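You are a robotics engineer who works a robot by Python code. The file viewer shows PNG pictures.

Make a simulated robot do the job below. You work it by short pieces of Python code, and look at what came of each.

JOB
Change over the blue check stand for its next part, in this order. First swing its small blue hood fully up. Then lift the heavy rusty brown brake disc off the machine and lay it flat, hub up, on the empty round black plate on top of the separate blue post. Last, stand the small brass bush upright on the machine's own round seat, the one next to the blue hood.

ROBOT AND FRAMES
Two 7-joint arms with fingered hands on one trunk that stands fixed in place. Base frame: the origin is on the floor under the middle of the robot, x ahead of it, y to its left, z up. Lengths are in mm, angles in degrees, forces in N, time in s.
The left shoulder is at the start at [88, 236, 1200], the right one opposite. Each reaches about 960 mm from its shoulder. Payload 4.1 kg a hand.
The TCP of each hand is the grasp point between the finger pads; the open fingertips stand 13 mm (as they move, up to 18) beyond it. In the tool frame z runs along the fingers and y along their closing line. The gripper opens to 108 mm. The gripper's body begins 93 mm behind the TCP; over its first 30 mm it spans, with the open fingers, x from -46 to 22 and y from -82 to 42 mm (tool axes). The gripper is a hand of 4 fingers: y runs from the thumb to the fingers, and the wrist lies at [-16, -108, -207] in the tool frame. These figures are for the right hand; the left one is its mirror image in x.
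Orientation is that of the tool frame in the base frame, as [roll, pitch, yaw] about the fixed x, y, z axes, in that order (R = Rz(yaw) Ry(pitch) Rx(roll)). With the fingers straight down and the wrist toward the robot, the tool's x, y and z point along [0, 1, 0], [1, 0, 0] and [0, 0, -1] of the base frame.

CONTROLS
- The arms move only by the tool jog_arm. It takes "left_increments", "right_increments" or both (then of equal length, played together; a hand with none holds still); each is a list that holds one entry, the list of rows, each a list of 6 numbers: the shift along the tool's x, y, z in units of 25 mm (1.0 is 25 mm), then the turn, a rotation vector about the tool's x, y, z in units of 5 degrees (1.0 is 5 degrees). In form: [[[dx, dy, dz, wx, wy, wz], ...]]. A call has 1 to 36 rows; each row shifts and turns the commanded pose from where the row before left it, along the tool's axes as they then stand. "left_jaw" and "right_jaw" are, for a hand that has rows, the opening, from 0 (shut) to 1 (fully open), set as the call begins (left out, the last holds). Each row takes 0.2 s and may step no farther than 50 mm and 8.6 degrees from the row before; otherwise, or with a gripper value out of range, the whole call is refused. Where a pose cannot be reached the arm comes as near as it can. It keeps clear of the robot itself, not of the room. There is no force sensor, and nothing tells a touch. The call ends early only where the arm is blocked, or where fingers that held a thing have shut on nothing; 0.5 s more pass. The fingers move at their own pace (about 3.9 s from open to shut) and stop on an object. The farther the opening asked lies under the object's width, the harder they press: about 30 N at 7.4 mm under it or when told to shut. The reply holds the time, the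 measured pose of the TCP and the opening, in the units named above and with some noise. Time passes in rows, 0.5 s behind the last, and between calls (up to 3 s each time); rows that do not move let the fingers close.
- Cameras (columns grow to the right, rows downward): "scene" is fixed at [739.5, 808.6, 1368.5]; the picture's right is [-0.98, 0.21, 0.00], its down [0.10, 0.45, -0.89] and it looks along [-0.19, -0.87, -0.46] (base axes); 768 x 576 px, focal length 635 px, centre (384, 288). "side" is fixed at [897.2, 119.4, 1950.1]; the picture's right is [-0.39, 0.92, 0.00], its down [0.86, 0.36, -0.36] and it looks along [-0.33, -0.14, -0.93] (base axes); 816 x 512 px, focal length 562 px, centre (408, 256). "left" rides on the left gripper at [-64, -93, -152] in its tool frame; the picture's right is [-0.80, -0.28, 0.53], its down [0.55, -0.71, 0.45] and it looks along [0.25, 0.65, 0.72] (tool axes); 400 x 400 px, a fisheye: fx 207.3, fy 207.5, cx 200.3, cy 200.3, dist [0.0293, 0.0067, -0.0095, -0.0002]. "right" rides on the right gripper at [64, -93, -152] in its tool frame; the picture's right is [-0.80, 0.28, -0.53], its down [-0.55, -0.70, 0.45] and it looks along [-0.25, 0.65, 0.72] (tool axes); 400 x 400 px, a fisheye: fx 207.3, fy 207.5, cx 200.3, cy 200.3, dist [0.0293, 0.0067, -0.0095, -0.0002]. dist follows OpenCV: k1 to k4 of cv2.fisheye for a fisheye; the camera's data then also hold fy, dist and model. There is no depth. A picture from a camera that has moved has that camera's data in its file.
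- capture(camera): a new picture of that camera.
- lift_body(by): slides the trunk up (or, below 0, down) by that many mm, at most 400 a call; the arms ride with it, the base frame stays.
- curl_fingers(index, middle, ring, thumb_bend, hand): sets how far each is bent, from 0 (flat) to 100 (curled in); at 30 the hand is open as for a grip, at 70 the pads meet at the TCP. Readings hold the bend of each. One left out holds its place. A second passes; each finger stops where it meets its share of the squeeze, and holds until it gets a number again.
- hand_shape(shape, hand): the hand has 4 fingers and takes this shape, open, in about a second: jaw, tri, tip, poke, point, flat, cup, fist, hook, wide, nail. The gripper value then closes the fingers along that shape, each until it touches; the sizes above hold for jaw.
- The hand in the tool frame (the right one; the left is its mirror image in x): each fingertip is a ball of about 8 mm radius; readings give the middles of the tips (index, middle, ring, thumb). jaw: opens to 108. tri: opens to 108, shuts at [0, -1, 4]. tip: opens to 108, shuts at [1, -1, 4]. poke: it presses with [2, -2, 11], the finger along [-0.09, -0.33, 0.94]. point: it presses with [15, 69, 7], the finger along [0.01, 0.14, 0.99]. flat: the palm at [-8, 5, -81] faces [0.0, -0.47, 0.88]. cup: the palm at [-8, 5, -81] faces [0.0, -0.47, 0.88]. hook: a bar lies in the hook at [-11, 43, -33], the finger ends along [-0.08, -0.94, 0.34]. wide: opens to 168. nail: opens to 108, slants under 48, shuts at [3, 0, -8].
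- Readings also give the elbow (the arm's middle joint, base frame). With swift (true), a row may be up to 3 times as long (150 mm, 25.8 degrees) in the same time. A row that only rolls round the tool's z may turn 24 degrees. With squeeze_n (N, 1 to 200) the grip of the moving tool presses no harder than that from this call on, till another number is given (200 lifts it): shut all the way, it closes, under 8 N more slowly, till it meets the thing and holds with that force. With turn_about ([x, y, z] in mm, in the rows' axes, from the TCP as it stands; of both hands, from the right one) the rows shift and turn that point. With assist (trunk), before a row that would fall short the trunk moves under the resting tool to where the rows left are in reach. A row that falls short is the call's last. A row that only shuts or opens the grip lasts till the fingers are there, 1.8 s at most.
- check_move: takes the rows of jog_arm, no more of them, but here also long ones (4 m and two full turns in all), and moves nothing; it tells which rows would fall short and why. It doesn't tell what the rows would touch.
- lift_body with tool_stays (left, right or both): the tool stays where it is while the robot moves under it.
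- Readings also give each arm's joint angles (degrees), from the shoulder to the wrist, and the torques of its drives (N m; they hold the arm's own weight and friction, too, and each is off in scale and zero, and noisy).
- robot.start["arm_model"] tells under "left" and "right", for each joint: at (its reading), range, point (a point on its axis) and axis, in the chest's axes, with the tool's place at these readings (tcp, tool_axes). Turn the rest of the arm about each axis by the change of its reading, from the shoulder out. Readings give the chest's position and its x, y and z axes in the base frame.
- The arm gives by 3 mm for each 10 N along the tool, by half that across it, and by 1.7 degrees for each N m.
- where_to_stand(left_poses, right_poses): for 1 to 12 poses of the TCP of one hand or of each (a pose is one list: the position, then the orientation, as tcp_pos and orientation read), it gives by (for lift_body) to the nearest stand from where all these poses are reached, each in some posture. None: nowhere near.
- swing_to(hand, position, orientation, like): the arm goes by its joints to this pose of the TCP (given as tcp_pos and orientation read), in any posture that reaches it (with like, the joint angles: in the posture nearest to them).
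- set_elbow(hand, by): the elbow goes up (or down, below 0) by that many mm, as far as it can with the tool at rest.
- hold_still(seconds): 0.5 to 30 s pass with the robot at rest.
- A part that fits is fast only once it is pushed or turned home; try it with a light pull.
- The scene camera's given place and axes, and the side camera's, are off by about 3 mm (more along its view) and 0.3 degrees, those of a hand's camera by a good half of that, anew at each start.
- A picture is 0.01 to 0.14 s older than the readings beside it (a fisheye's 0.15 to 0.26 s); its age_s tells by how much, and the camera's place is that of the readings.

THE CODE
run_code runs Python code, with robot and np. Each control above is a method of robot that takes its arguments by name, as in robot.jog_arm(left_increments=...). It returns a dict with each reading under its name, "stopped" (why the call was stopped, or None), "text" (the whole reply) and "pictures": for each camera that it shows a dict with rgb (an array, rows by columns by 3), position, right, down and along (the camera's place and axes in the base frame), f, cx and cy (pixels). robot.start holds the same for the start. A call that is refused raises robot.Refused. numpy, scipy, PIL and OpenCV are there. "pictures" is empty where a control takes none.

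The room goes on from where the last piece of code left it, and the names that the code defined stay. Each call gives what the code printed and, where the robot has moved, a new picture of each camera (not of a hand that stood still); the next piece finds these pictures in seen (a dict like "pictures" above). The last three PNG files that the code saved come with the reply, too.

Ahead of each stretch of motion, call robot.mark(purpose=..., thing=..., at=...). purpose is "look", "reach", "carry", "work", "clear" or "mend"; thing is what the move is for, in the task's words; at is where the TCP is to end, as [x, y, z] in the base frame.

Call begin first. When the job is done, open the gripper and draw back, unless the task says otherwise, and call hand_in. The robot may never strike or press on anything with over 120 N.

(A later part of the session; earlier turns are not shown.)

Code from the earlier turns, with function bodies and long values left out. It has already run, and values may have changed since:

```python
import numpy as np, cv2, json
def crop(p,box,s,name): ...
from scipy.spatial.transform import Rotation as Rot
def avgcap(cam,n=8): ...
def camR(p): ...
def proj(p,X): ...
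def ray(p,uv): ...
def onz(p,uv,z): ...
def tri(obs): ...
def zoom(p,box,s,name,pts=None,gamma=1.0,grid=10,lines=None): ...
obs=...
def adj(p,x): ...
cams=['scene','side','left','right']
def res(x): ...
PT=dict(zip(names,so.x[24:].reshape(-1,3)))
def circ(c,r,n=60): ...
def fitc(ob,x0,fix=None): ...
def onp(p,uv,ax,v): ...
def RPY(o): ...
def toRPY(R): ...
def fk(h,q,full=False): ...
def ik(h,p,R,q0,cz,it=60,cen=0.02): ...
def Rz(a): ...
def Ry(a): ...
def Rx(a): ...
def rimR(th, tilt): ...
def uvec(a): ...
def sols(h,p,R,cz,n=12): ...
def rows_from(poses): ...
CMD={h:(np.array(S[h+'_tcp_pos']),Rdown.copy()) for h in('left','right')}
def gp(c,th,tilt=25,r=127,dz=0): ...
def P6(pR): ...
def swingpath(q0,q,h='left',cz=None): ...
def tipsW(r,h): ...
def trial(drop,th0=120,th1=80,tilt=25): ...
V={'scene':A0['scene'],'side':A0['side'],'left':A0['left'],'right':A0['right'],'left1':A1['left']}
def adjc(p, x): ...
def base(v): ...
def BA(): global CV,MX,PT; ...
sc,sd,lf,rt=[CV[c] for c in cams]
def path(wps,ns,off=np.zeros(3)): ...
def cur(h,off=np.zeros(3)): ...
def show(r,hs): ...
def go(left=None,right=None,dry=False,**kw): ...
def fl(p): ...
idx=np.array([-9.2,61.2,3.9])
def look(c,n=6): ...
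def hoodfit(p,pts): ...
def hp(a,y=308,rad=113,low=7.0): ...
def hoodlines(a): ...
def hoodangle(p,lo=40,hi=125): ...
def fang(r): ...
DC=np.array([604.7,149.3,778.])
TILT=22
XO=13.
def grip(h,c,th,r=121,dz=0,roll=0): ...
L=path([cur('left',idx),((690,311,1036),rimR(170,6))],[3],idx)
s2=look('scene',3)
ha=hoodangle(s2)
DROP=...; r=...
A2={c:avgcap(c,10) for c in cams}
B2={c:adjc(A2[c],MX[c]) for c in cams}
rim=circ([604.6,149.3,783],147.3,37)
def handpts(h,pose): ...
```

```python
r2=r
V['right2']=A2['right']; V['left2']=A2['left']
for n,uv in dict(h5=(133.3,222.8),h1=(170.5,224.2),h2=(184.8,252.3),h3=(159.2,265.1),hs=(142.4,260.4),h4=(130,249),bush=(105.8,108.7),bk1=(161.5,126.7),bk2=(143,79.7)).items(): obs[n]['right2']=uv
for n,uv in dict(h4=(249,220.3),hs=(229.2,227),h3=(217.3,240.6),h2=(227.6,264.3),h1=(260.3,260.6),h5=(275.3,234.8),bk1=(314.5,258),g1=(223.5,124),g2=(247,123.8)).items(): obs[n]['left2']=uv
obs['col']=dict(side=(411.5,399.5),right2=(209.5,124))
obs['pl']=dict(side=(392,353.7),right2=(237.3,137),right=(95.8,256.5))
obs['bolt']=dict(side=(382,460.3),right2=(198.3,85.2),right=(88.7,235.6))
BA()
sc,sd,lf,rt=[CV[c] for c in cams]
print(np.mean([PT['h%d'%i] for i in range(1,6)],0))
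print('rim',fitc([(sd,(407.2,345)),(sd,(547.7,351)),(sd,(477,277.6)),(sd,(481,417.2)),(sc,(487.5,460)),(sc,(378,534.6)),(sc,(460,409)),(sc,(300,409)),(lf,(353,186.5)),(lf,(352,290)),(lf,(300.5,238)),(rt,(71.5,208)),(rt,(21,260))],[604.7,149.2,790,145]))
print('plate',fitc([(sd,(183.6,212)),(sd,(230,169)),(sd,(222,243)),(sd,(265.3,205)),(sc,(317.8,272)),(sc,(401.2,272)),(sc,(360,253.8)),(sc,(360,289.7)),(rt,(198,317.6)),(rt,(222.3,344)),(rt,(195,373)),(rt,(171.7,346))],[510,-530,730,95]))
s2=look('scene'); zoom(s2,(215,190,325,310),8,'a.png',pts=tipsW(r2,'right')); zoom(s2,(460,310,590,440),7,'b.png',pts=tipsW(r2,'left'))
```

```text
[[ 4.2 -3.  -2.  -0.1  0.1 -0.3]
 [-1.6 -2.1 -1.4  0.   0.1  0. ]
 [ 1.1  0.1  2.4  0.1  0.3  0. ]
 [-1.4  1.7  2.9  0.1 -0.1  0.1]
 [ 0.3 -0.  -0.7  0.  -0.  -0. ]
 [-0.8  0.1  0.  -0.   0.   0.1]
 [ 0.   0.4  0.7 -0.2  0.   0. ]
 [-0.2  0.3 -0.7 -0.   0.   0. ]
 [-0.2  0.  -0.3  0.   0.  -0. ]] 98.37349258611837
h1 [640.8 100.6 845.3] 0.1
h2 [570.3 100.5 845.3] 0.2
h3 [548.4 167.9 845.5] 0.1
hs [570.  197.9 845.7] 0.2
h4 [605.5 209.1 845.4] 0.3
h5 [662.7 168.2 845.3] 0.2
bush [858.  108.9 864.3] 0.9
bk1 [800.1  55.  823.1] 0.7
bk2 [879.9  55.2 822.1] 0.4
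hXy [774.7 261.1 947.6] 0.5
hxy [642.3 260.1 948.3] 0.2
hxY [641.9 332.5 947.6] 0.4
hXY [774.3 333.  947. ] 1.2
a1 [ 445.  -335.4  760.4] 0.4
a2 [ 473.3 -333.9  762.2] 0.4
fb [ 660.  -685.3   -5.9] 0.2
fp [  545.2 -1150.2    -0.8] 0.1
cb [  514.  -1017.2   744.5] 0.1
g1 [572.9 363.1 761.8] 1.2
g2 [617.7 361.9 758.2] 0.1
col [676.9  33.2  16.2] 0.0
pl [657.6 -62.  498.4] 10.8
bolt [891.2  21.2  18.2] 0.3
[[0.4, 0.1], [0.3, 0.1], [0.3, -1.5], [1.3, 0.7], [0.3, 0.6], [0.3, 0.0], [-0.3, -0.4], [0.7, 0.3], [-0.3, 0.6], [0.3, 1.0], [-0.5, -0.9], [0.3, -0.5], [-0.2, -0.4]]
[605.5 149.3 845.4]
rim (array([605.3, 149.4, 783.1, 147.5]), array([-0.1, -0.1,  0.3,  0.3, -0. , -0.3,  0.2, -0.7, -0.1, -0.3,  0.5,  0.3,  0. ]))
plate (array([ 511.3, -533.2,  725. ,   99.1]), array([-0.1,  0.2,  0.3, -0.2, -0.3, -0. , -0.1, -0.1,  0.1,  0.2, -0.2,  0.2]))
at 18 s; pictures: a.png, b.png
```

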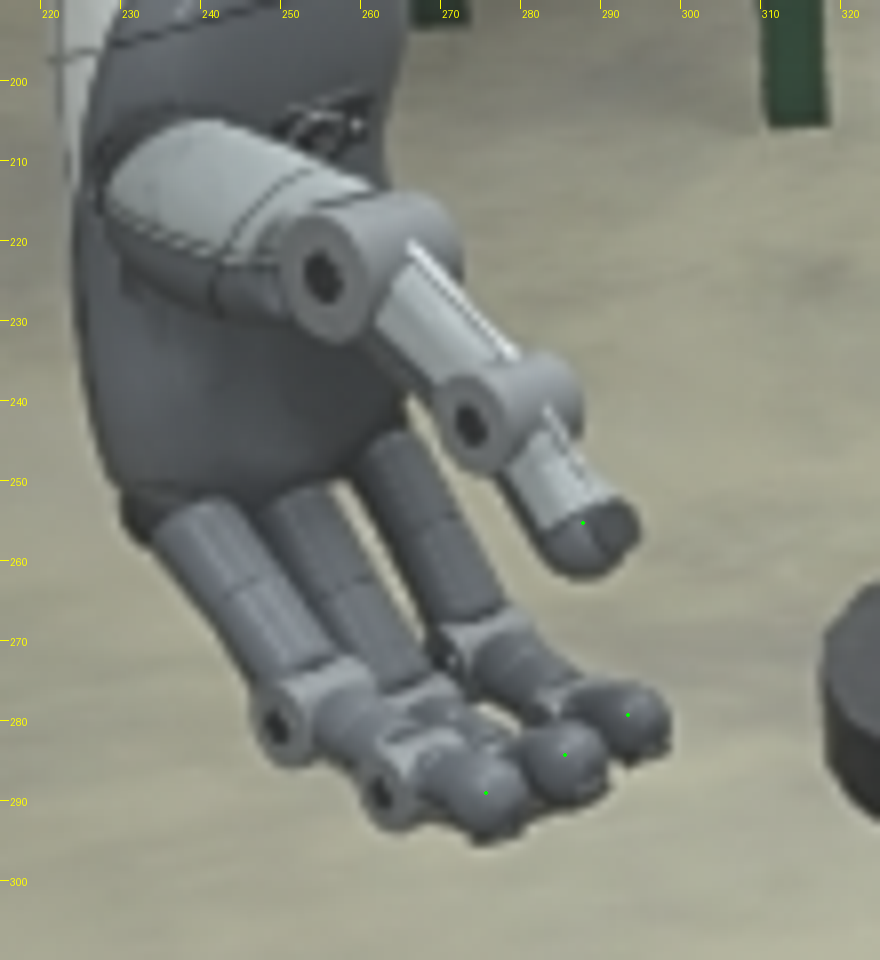

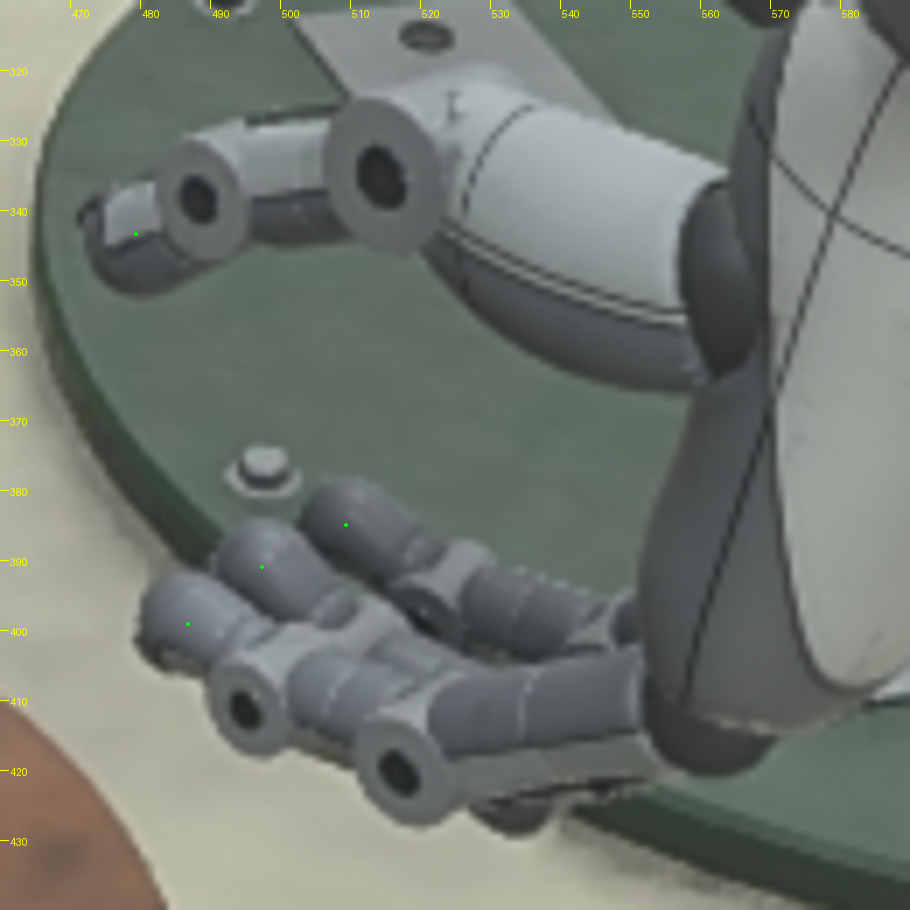

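```python
del obs['pl']; BA(); sc,sd,lf,rt=[CV[c] for c in cams]
r2c=CV['right2']; l2c=CV['left2']
E=np.array([[PT['col'][0],PT['col'][1],z] for z in (20,200,400,500,600,650,700,730,750)])
print(proj(r2c,E)); print(proj(sd,E)); print(proj(rt,E))
print(handpts('right',grip('right',DC,124)))
zoom(r2c,(160,110,235,200),11,'a.png',gamma=0.5,pts=E)
zoom(rt,(25,200,115,300),10,'b.png',gamma=0.5,pts=E)
zoom(sc,(300,510,450,576),7,'c.png',gamma=0.5)
```

```text
[[ 4.1 -2.8 -2.1 -0.2  0.1 -0.3]
 [-2.  -1.5 -1.4 -0.   0.1  0.1]
 [ 1.1  0.1  2.3  0.1  0.3  0. ]
 [-1.6  1.8  2.7  0.  -0.1  0.1]
 [ 0.3 -0.  -0.6  0.  -0.  -0. ]
 [-0.9  0.1  0.  -0.   0.   0.1]
 [ 0.   0.4  0.7 -0.2  0.   0. ]
 [-0.3  0.2 -0.7 -0.   0.   0. ]
 [-0.3 -0.  -0.3  0.   0.  -0. ]] 32.66592130669705
h1 [640.7 100.6 845.4] 0.1
h2 [570.2 100.5 845.3] 0.3
h3 [548.3 167.9 845.6] 0.1
hs [569.9 197.8 845.7] 0.2
h4 [605.4 209.  845.4] 0.3
h5 [662.6 168.2 845.3] 0.2
bush [857.9 109.  864.5] 1.0
bk1 [800.1  55.  823.3] 0.7
bk2 [879.8  55.2 822.5] 0.3
hXy [774.7 261.1 947.7] 0.6
hxy [642.3 260.1 948.3] 0.2
hxY [641.9 332.5 947.6] 0.4
hXY [774.3 333.  947. ] 1.2
a1 [ 445.  -335.2  760.9] 0.3
a2 [ 473.2 -333.7  762.6] 0.3
fb [ 660.  -682.5    0.9] 0.1
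fp [  544.8 -1148.8     0.9] 0.1
cb [  513.9 -1016.3   745.3] 0.1
g1 [572.8 363.1 762. ] 1.2
g2 [617.7 361.9 758.2] 0.1
col [675.9  33.1  11.3] 0.1
bolt [890.7  21.2  21.5] 0.2
[[0.4, 0.1], [0.3, 0.1], [0.3, -1.5], [1.3, 0.7], [0.2, 0.6], [0.3, 0.1], [-0.3, -0.4], [0.7, 0.3], [-0.3, 0.6], [0.3, 0.9], [-0.4, -1.0], [0.3, -0.4], [-0.2, -0.3]]
[[209.5 124.3]
 [208.8 129.9]
 [207.6 139.1]
 [206.7 145.7]
 [205.5 154.6]
 [204.8 160.3]
 [203.9 167.1]
 [203.3 171.9]
 [202.8 175.4]]
[[411.5 399.2]
 [411.8 391.9]
 [412.1 381.8]
 [412.4 375.7]
 [412.6 368.8]
 [412.8 365. ]
 [412.9 361. ]
 [413.  358.4]
 [413.1 356.6]]
[[ 69.6 262.1]
 [ 69.1 255.8]
 [ 68.3 246.2]
 [ 68.  239.9]
 [ 67.6 232.1]
 [ 67.4 227.4]
 [ 67.3 222.2]
 [ 67.2 218.7]
 [ 67.1 216.2]]
[[693.6  55.1 750.5]
 [678.6  45.  750.5]
 [666.8  32.2 751.1]
 [723.7  17.6 754.8]
 [707.1   2.9 747.4]
 [689.2  -9.9 754.1]]
at 18 s; pictures: a.png, b.png, c.png
```

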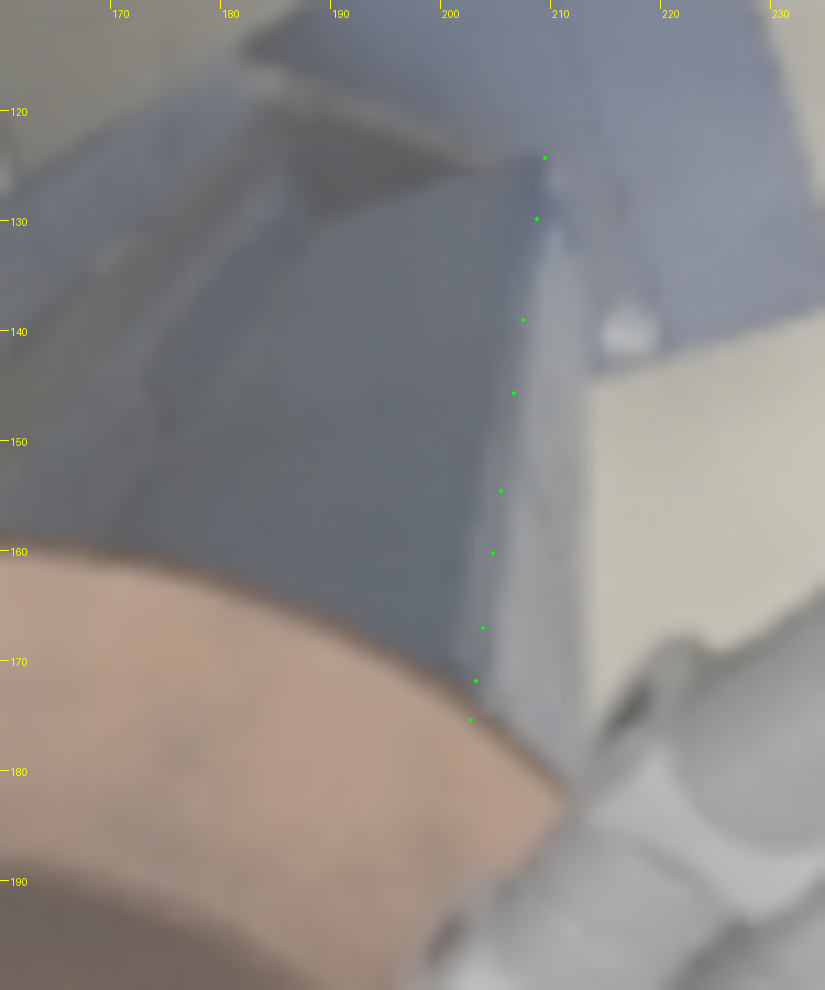

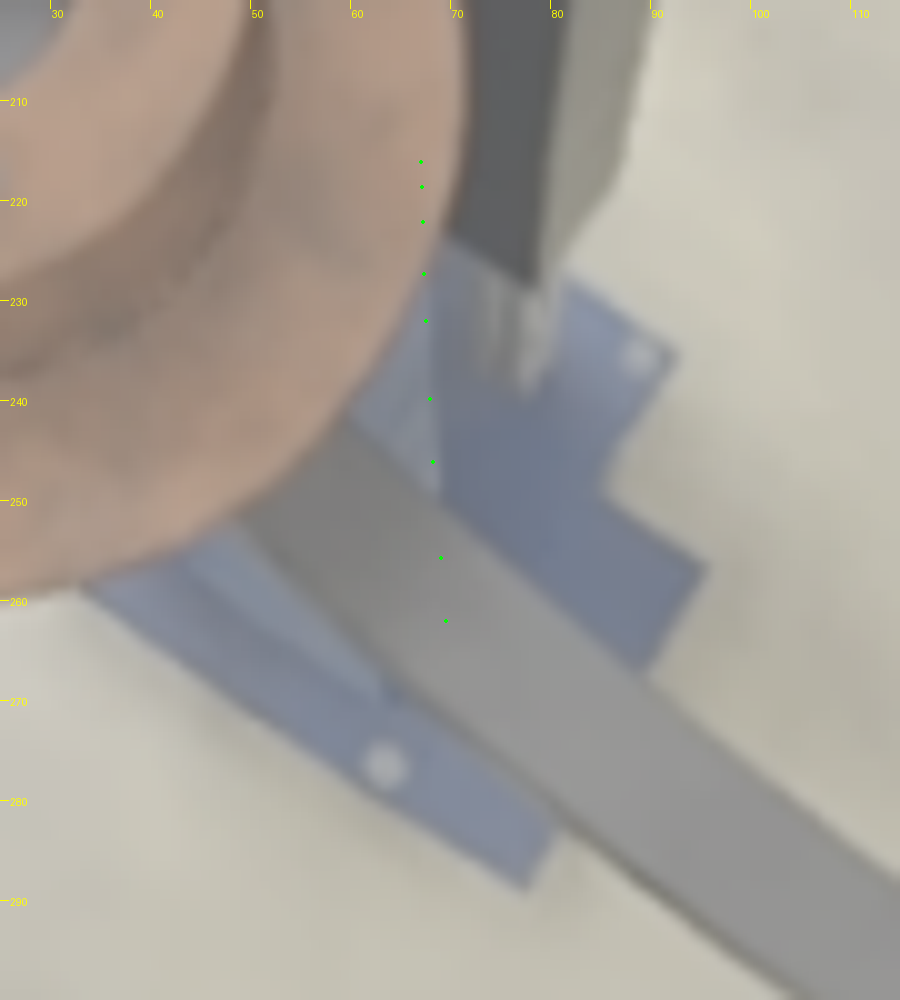

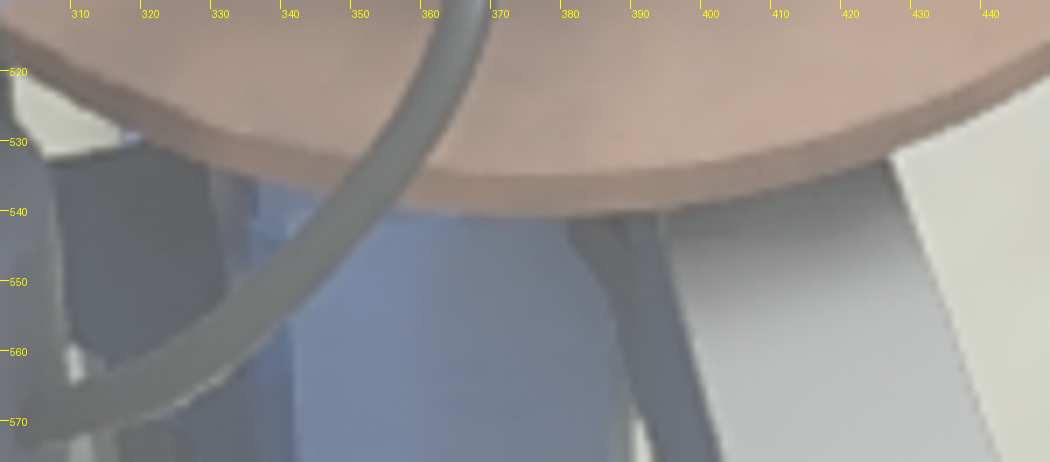

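```python
r=robot.lift_body(by=-DROP)
for h in CMD: CMD[h]=(CMD[h][0]-[0,0,DROP],CMD[h][1])
show(r,['left','right']); r3=r
A3={c:avgcap(c,10) for c in cams}; B3={c:adjc(A3[c],MX[c]) for c in cams}
DC=np.array([605.3,149.3,778.]); PC=np.array([511.2,-533.,730.2])
rim=circ([605.3,149.3,783],147.4,73)
zoom(B3['right'],(90,90,290,270),6,'a.png',gamma=0.5,pts=np.r_[rim,E,handpts('right',grip('right',DC,124))[:3]])
zoom(B3['left'],(120,90,320,270),6,'b.png',gamma=0.5,pts=np.r_[rim,handpts('left',grip('left',DC,124))[:3]])
```

```text
t 21.7 stopped None chest [2.2, 2.6, 971.8]
left [518.4, 298.4, 777.7] dpos [-0.9 -0.8 -0.3] drot [-0.3  0.3  0. ] w 41.7 [55.0, 55.0, 55.0, 54.0]
  q [22.9, 89.7, -27.8, 115.2, -76.9, 56.2, -29.0] tq [6.01, 11.34, 8.1, -0.86, 1.51, -0.8, 0.02]
  tips [[-8.3, 28.3, 4.3], [10.1, 27.9, 3.6], [27.1, 28.8, 0.1], [2.1, -29.8, 3.3]] world [[521.4, 308.4, 749.8], [505.9, 298.5, 750.5], [489.8, 292.0, 751.1], [524.7, 285.6, 804.1]]
right [710.2, 13.1, 780.8] dpos [-1.5 -0.9  2.8] drot [-0.  -0.1 -0. ] w 41.2 [55.0, 55.0, 54.0, 54.0]
  q [82.1, 23.3, -68.7, 27.6, -65.7, 94.1, -104.6] tq [29.07, 6.67, 7.51, 0.52, 1.83, -0.1, -0.01]
  tips [[7.9, 28.1, 4.5], [-10.0, 27.9, 3.6], [-27.4, 29.3, -0.3], [-1.9, -29.9, 3.2]] world [[720.4, 12.2, 753.1], [706.0, 1.6, 753.6], [693.8, -11.6, 753.7], [700.6, 23.8, 807.3]]
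at 22 s; pictures: scene, right, left, side, a.png, b.png
```

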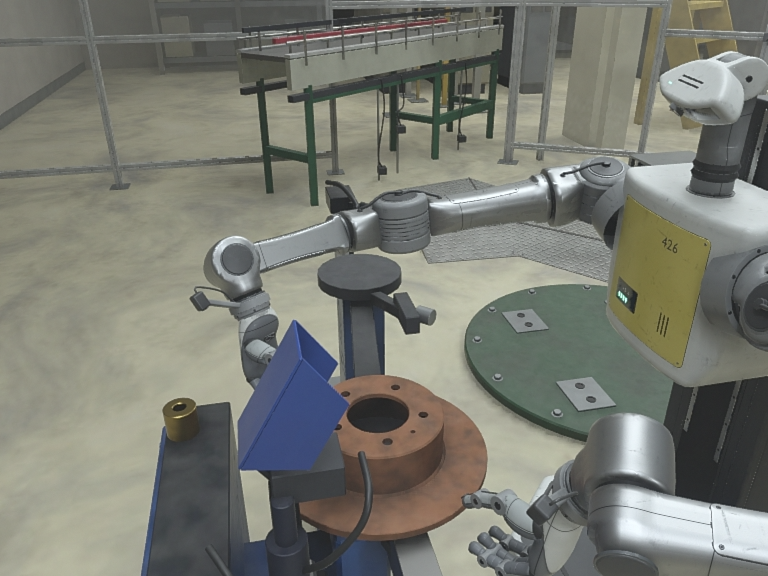

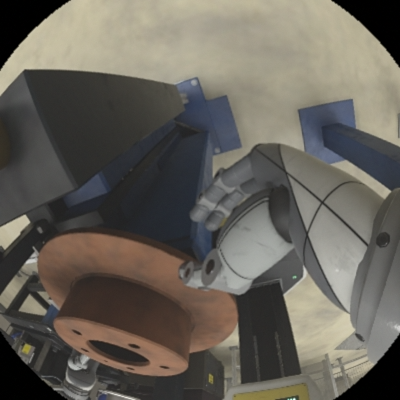

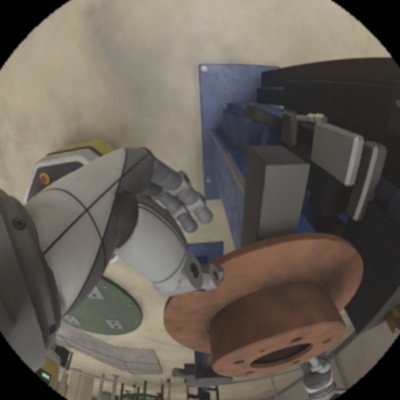

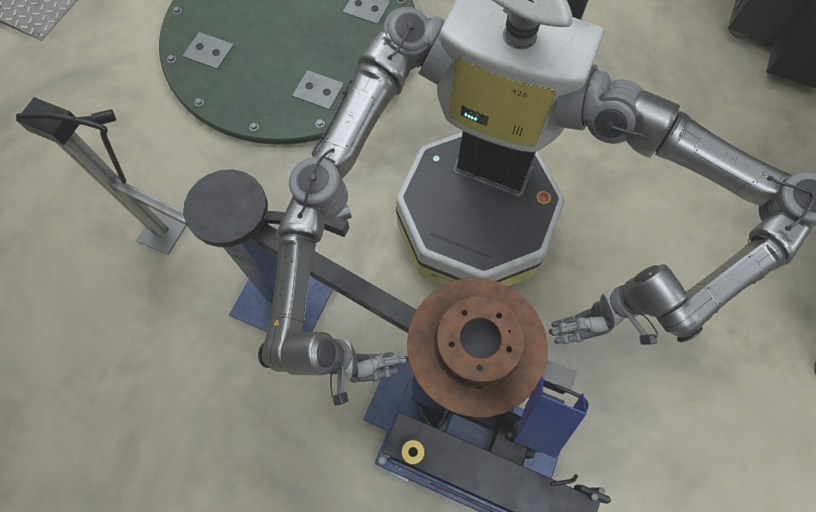

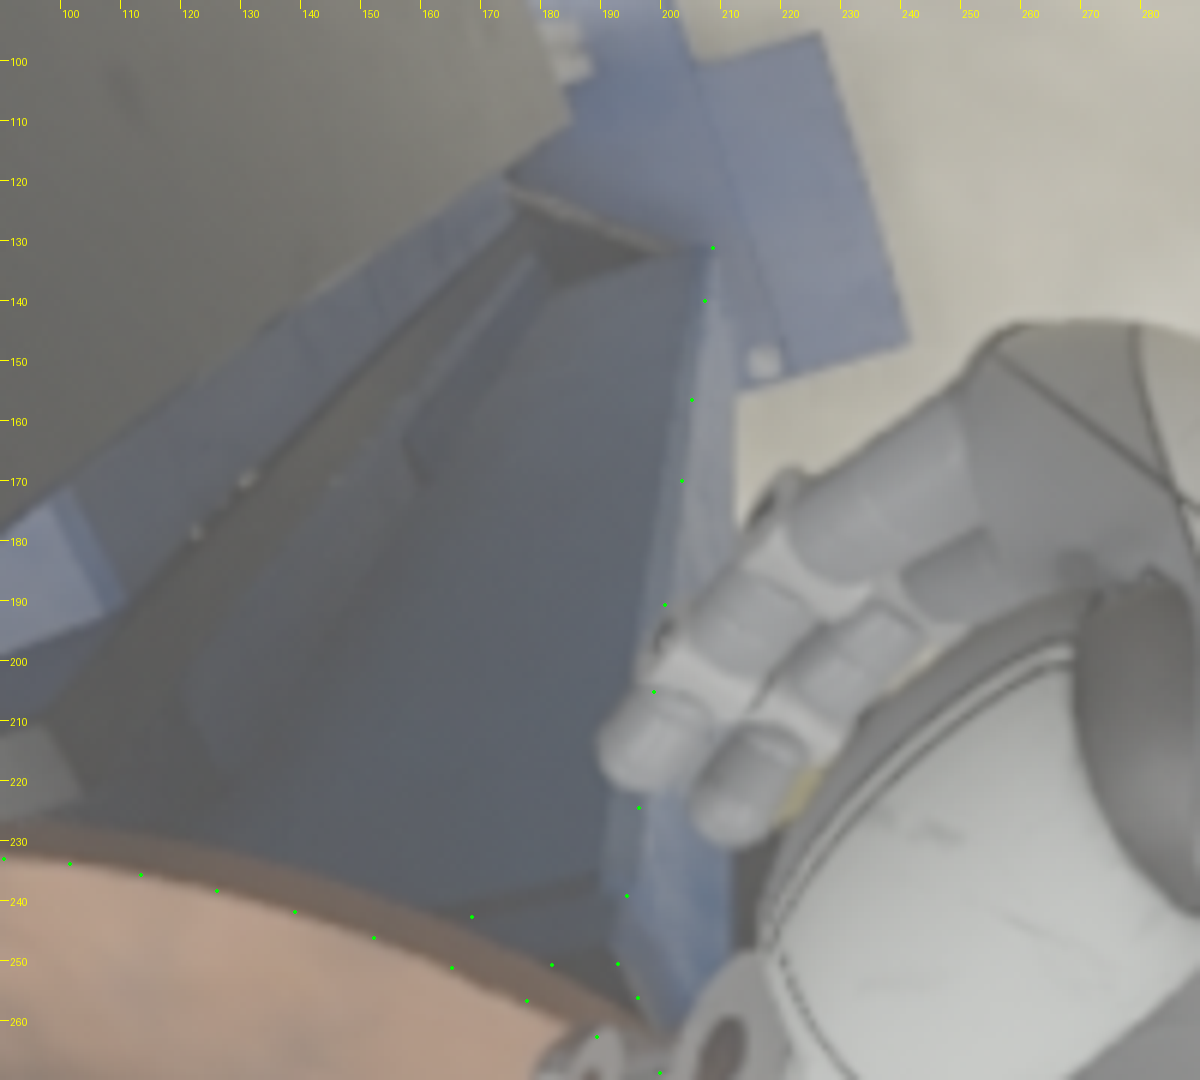

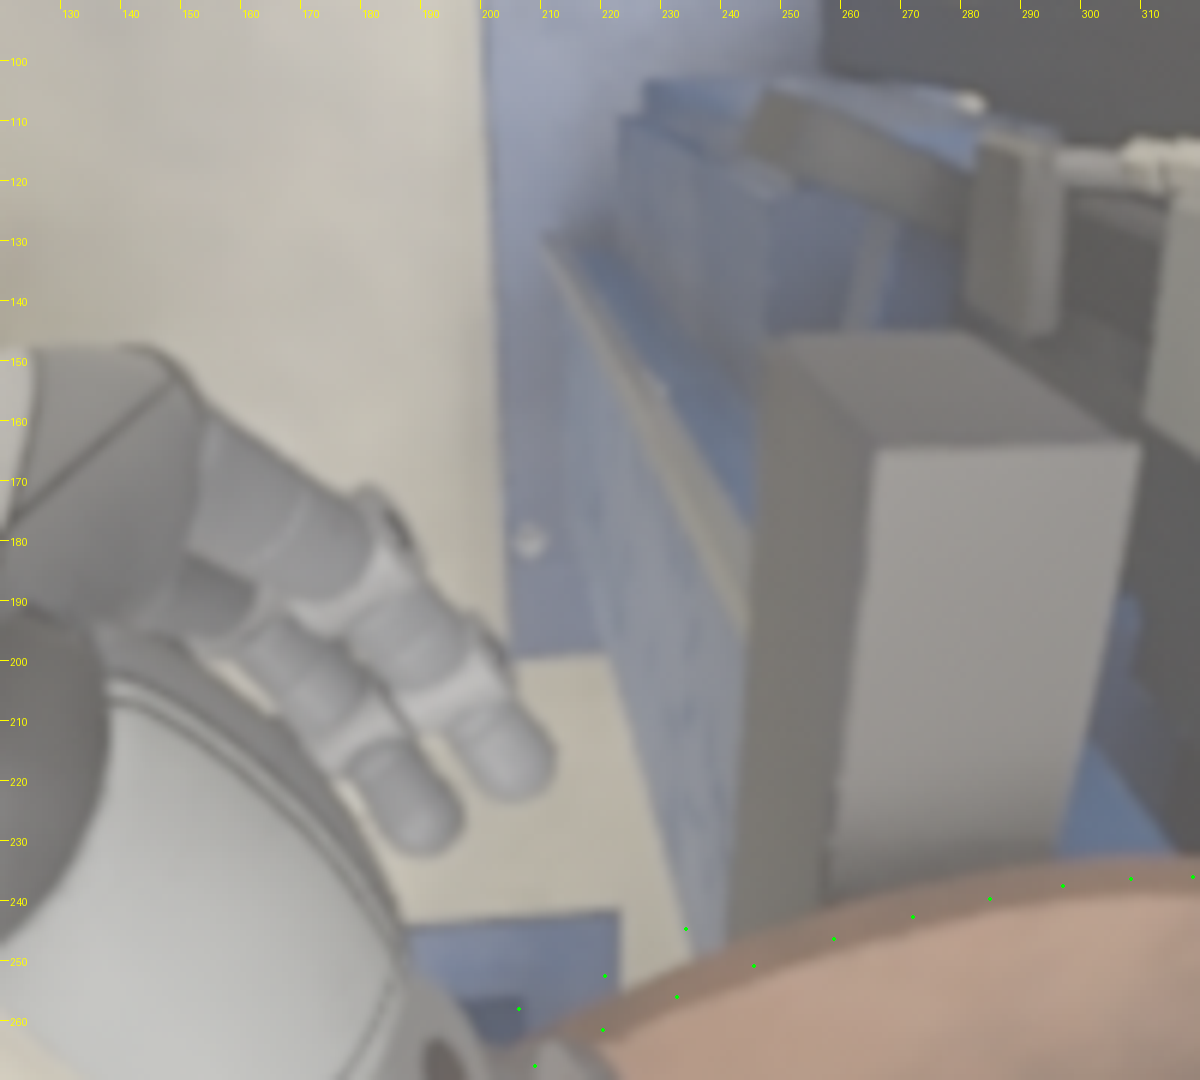

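```python
Rr3=adjc(avgcap('right',30),MX['right'])
q=dict(Rr3); a=Rr3['fl']; print(a[240:256:3,170:206:4].round(0)[...,2])
q['fl']=np.clip((a-15)*4.5,0,255)
zoom(q,(140,200,230,280),12,'a.png')
q2=dict(q); zoom(q2,(140,200,230,280),12,'b.png',pts=np.r_[E,[[676,y,z] for y in (45,60,80,100) for z in (720,740)],[[x,33,z] for x in (660,640,620) for z in (720,740)]])
for uv in [(162,241),(175,238),(190,235),(178,248),(191,245),(190,225),(196,195)]: print(uv,onp(Rr3,uv,0,676))
for uv in [(192,246),(198,261),(197.5,225),(212,225),(212,240),(212,160)]: print(uv,onp(Rr3,uv,1,33))
```

```text
[[36. 36. 37. 40. 41. 45. 64. 81. 87.]
 [38. 41. 42. 42. 43. 44. 62. 79. 84.]
 [40. 39. 42. 42. 42. 43. 61. 68. 83.]
 [38. 41. 38. 36. 35. 35. 57. 61. 80.]
 [36. 38. 39. 38. 33. 35. 50. 59. 74.]
 [64. 44. 37. 39. 41. 34. 35. 56. 66.]]
(162, 241) [676.   79.3 719.2]
(175, 238) [676.   60.6 718.8]
(190, 235) [676.   40.  719.6]
(178, 248) [676.  53. 740.]
(191, 245) [676.   36.6 739.5]
(190, 225) [676.   42.4 697.3]
(196, 195) [676.   41.1 611.5]
(192, 246) [680.3  33.  747. ]
(198, 261) [659.1  33.  750.5]
(197.5, 225) [672.7  33.  696.5]
(212, 225) [610.6  33.  614. ]
(212, 240) [608.6  33.  654.1]
(212, 160) [623.1  33.  272.1]
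at 22 s; pictures: a.png, b.png
```

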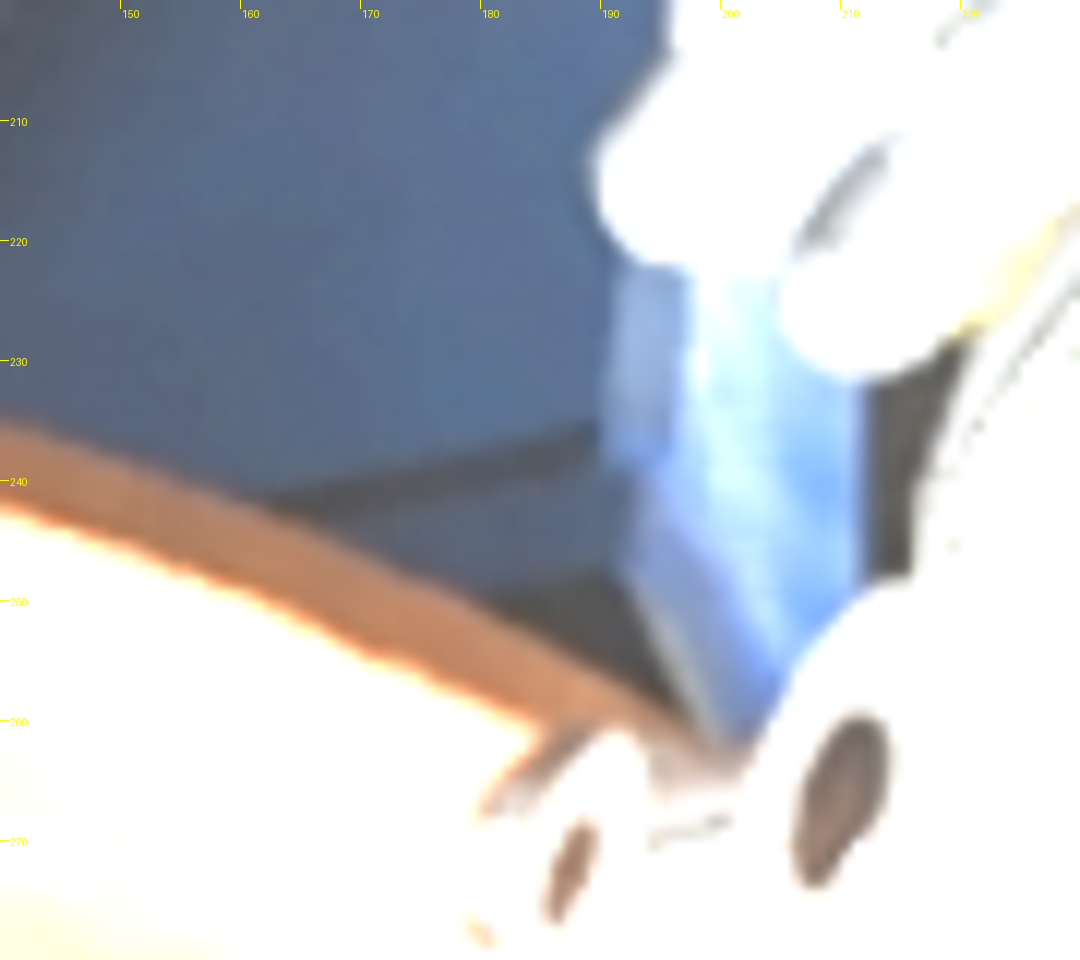

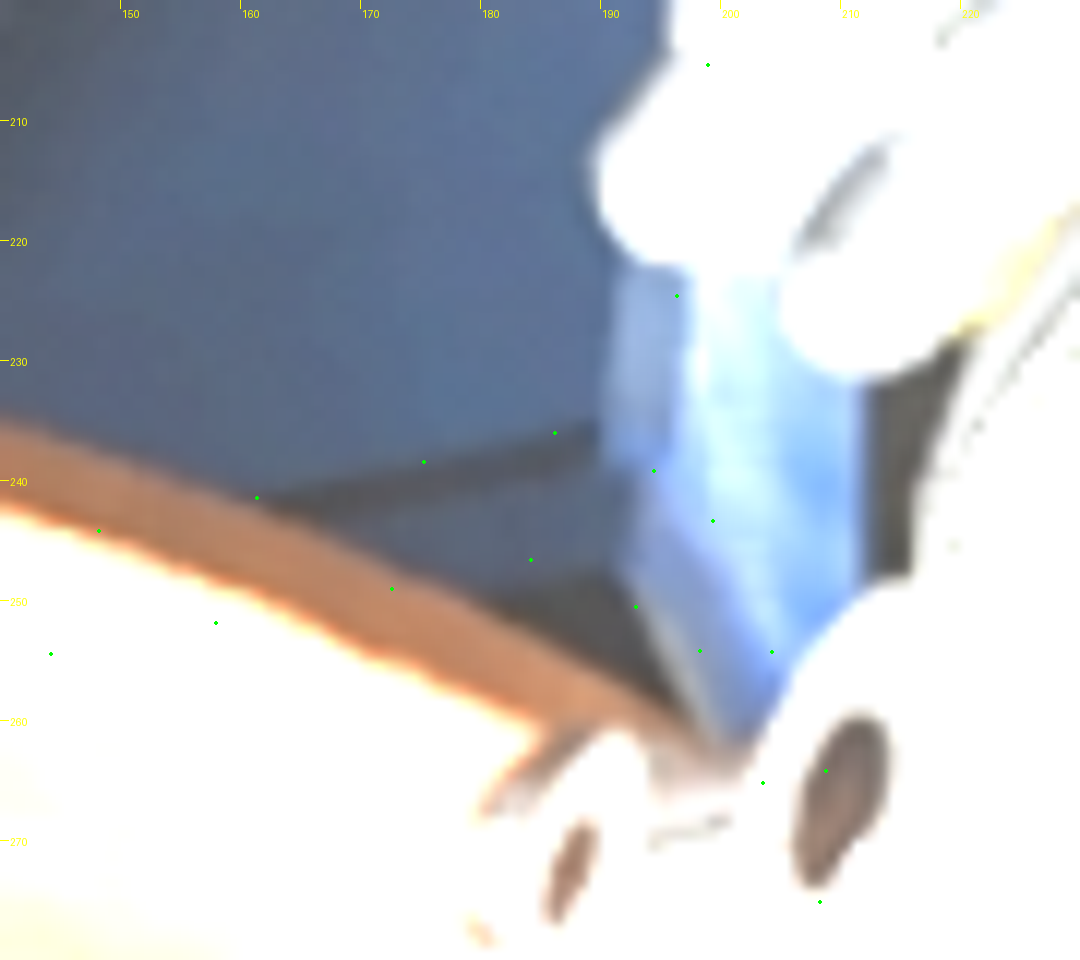

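```python
TH0=126
gl=grip('left',DC,TH0,121,1.0); gr=grip('right',DC,TH0,121,-0.5)
Ll=path([cur('left'),gl],[8]); Lr=path([cur('right'),gr],[8])
r=go(left=Ll,right=Lr,left_jaw=0.26,right_jaw=0.26); r4=r
ok=r and not r['stopped'] and all(np.linalg.norm(np.array(r[h+'_tcp_pos'])-CMD[h][0])<3.5 for h in CMD)
print(ok)
B4={c:look(c) for c in('left','right','side')}
zoom(B4['right'],(110,130,270,290),6,'a.png',gamma=0.6,pts=rim)
zoom(B4['left'],(130,130,290,290),6,'b.png',gamma=0.6,pts=rim)
zoom(B4['side'],(350,260,610,430),4,'c.png',gamma=0.8)
```

```text
t 23.8 stopped None chest [4.7, 0.7, 970.6]
left [544.2, 254.8, 780.1] dpos [-0.5 -0.   1.1] drot [-0.2 -0.   0. ] w 27.5 [60.0, 60.0, 60.0, 60.0]
  q [33.4, 81.5, -32.5, 115.4, -85.9, 61.2, -16.9] tq [7.9, 10.19, 8.09, 0.1, 1.42, -0.81, 0.12]
  tips [[-7.9, 21.7, 4.5], [11.2, 21.4, 3.5], [27.1, 22.3, -0.1], [0.6, -22.5, 2.6]] world [[548.3, 262.6, 758.3], [532.3, 252.0, 759.0], [517.3, 245.6, 759.5], [550.1, 245.8, 800.0]]
right [688.7, 54.7, 781.1] dpos [ 1.8 -4.4  3.6] drot [-0.4 -0.3  0. ] w 29.2 [60.0, 62.0, 60.0, 59.0]
  q [82.2, 22.0, -68.5, 33.8, -66.3, 91.7, -99.4] tq [26.42, 3.1, 5.81, 2.58, 1.83, 0.66, -0.15]
  tips [[8.6, 20.6, 4.4], [-8.3, 19.3, 2.6], [-27.4, 21.1, 0.2], [-0.6, -23.2, 2.7]] world [[697.9, 56.7, 760.4], [684.9, 45.8, 762.3], [671.2, 32.2, 761.5], [681.5, 63.5, 801.5]]
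False
at 24 s; pictures: scene, right, left, side, a.png, b.png, c.png
```

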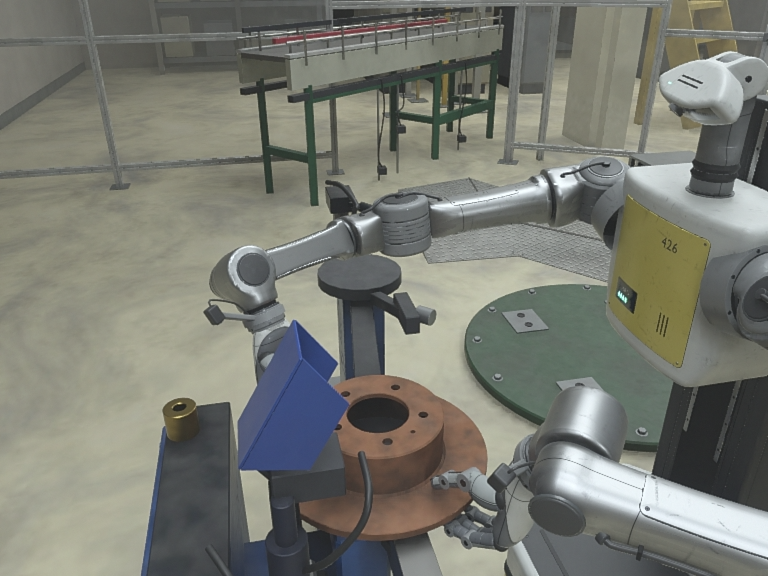

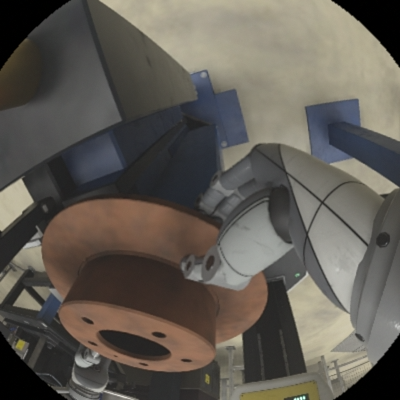

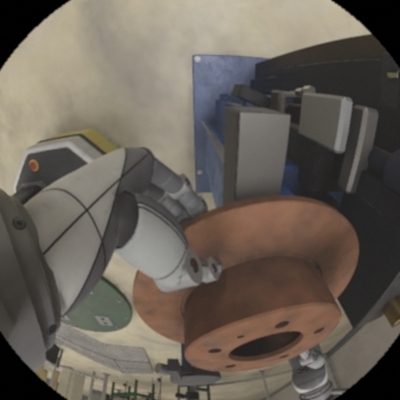

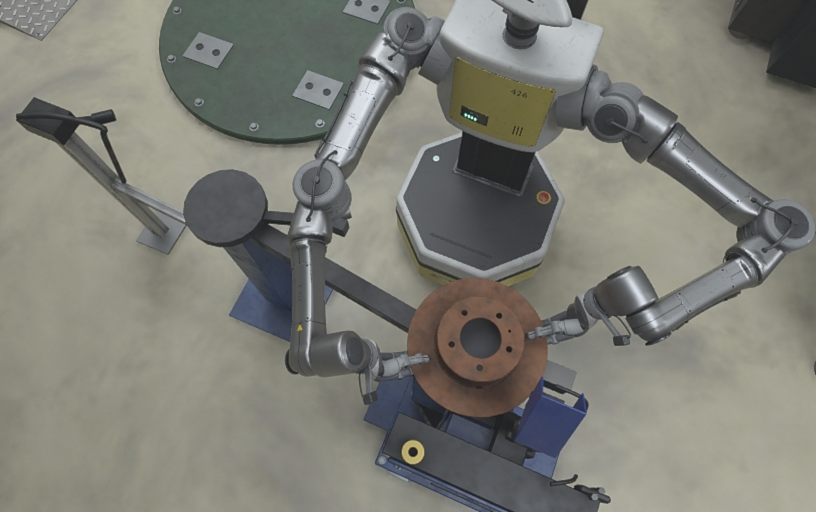

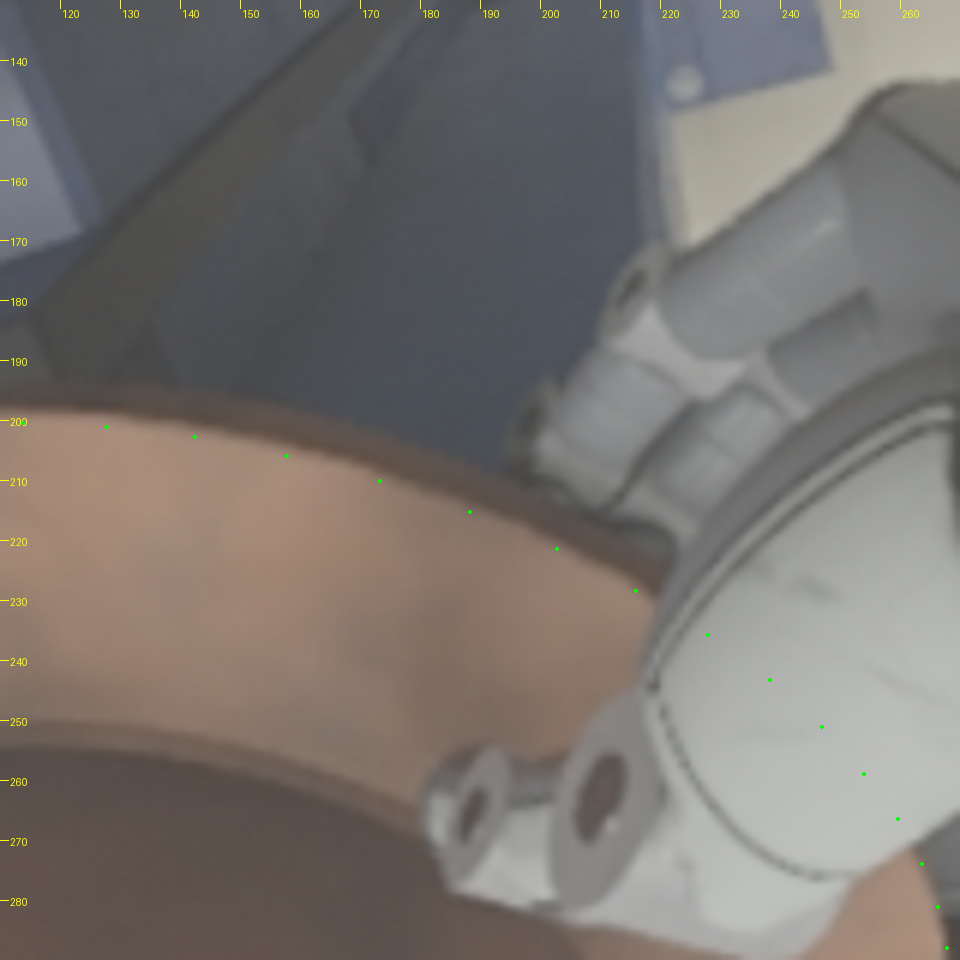

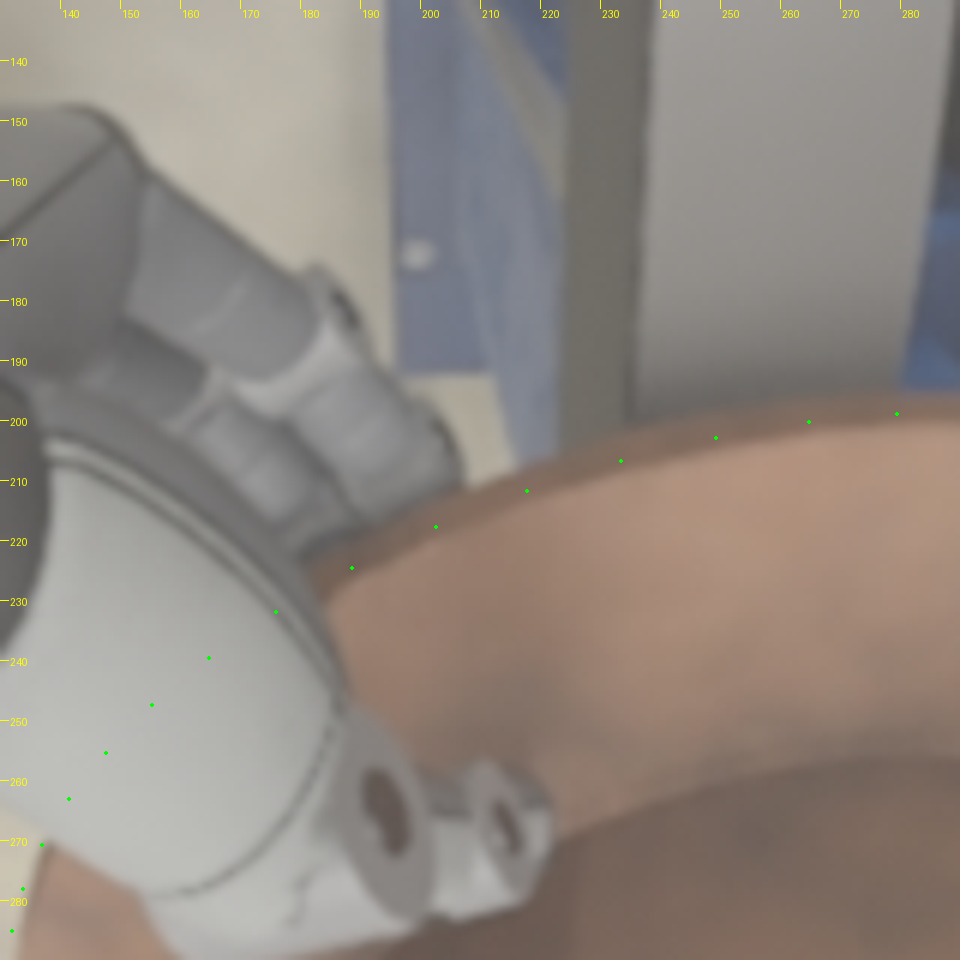

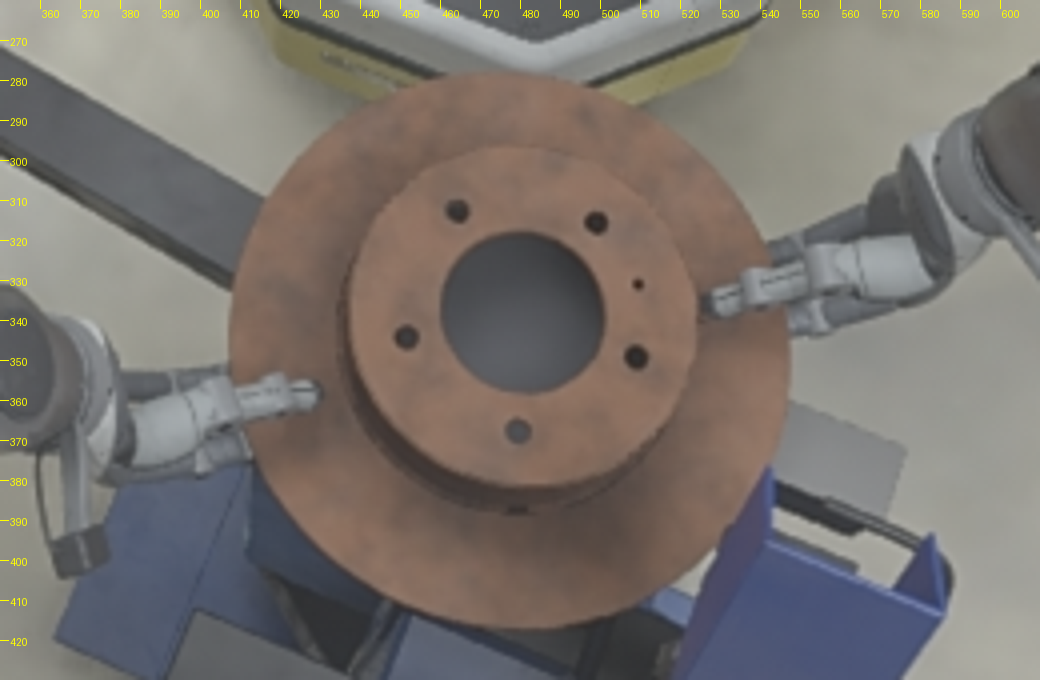

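```python
r=go(left=[CMD['left']]*2,right=[CMD['right']]*2,left_jaw=0.0,right_jaw=0.0); r5=r
print(r['text'])
```

```text
t 26.1 stopped None chest [4.6, 1.2, 970.6]
left [543.7, 257.0, 778.8] dpos [-1.   2.2 -0.2] drot [ 0.   0.1 -0.3] w 5.6 [69.0, 69.0, 69.0, 65.0]
  q [33.1, 81.9, -32.4, 115.5, -85.5, 61.3, -17.5] tq [9.68, 8.66, 10.18, 0.57, 2.24, -2.97, 0.1]
  tips [[-8.6, 8.2, 4.8], [10.5, 8.8, 3.1], [26.6, 9.9, -0.4], [-0.1, -14.2, 2.7]] world [[551.5, 260.9, 769.4], [534.9, 251.2, 769.5], [519.7, 244.8, 769.8], [548.4, 250.7, 790.9]]
right [687.9, 53.9, 779.3] dpos [ 1.  -5.2  1.8] drot [-0.4 -0.2 -0.3] w 4.5 [69.0, 69.0, 68.0, 65.0]
  q [81.9, 22.1, -68.4, 33.8, -66.2, 91.7, -99.5] tq [30.15, 1.58, 8.83, 3.0, 3.43, 0.01, -0.11]
  tips [[10.3, 7.7, 4.8], [-9.1, 9.4, 3.6], [-28.4, 10.7, -0.4], [-0.2, -14.0, 2.0]] world [[695.4, 61.1, 770.3], [680.6, 48.4, 769.3], [667.4, 33.7, 769.6], [683.6, 59.6, 791.5]]
time_s: 26.1
left_tcp_pos: [543.7, 257.0, 778.8]
left_orientation: [-112.1, -0.1, -144.3]
left_gripper_width: 5.6
left_shape: jaw
left_bend: [69.0, 69.0, 69.0, 65.0]
left_fingertips: [[-8.6, 8.2, 4.8], [10.5, 8.8, 3.1], [26.6, 9.9, -0.4], [-0.1, -14.2, 2.7]]
left_joint angles: [33.1, 81.9, -32.4, 115.5, -85.5, 61.3, -17.5]
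left_joint torques: [9.68, 8.66, 10.18, 0.57, 2.24, -2.97, 0.1]
left_elbow: [202.2, 602.2, 944.3]
right_tcp_pos: [687.9, 53.9, 779.3]
right_orientation: [-112.4, 0.1, 35.7]
right_gripper_width: 4.5
right_shape: jaw
right_bend: [69.0, 69.0, 68.0, 65.0]
right_fingertips: [[10.3, 7.7, 4.8], [-9.1, 9.4, 3.6], [-28.4, 10.7, -0.4], [-0.2, -14.0, 2.0]]
right_joint angles: [81.9, 22.1, -68.4, 33.8, -66.2, 91.7, -99.5]
right_joint torques: [30.15, 1.58, 8.83, 3.0, 3.43, 0.01, -0.11]
right_elbow: [471.4, -251.5, 952.7]
left joints allow a turn about the tool's z of: [240.0, -280.0]
right joints allow a turn about the tool's z of: [10.0, -80.0]
trunk travel left (down, up): [-478.0, 462.0]
chest position: [4.6, 1.2, 970.6]
chest axes: [[1.0, -0.0001, -0.0044], [0.0001, 1.0, -0.0018], [0.0044, 0.0018, 1.0]]
at 26 s; pictures: scene, right, left, side
```

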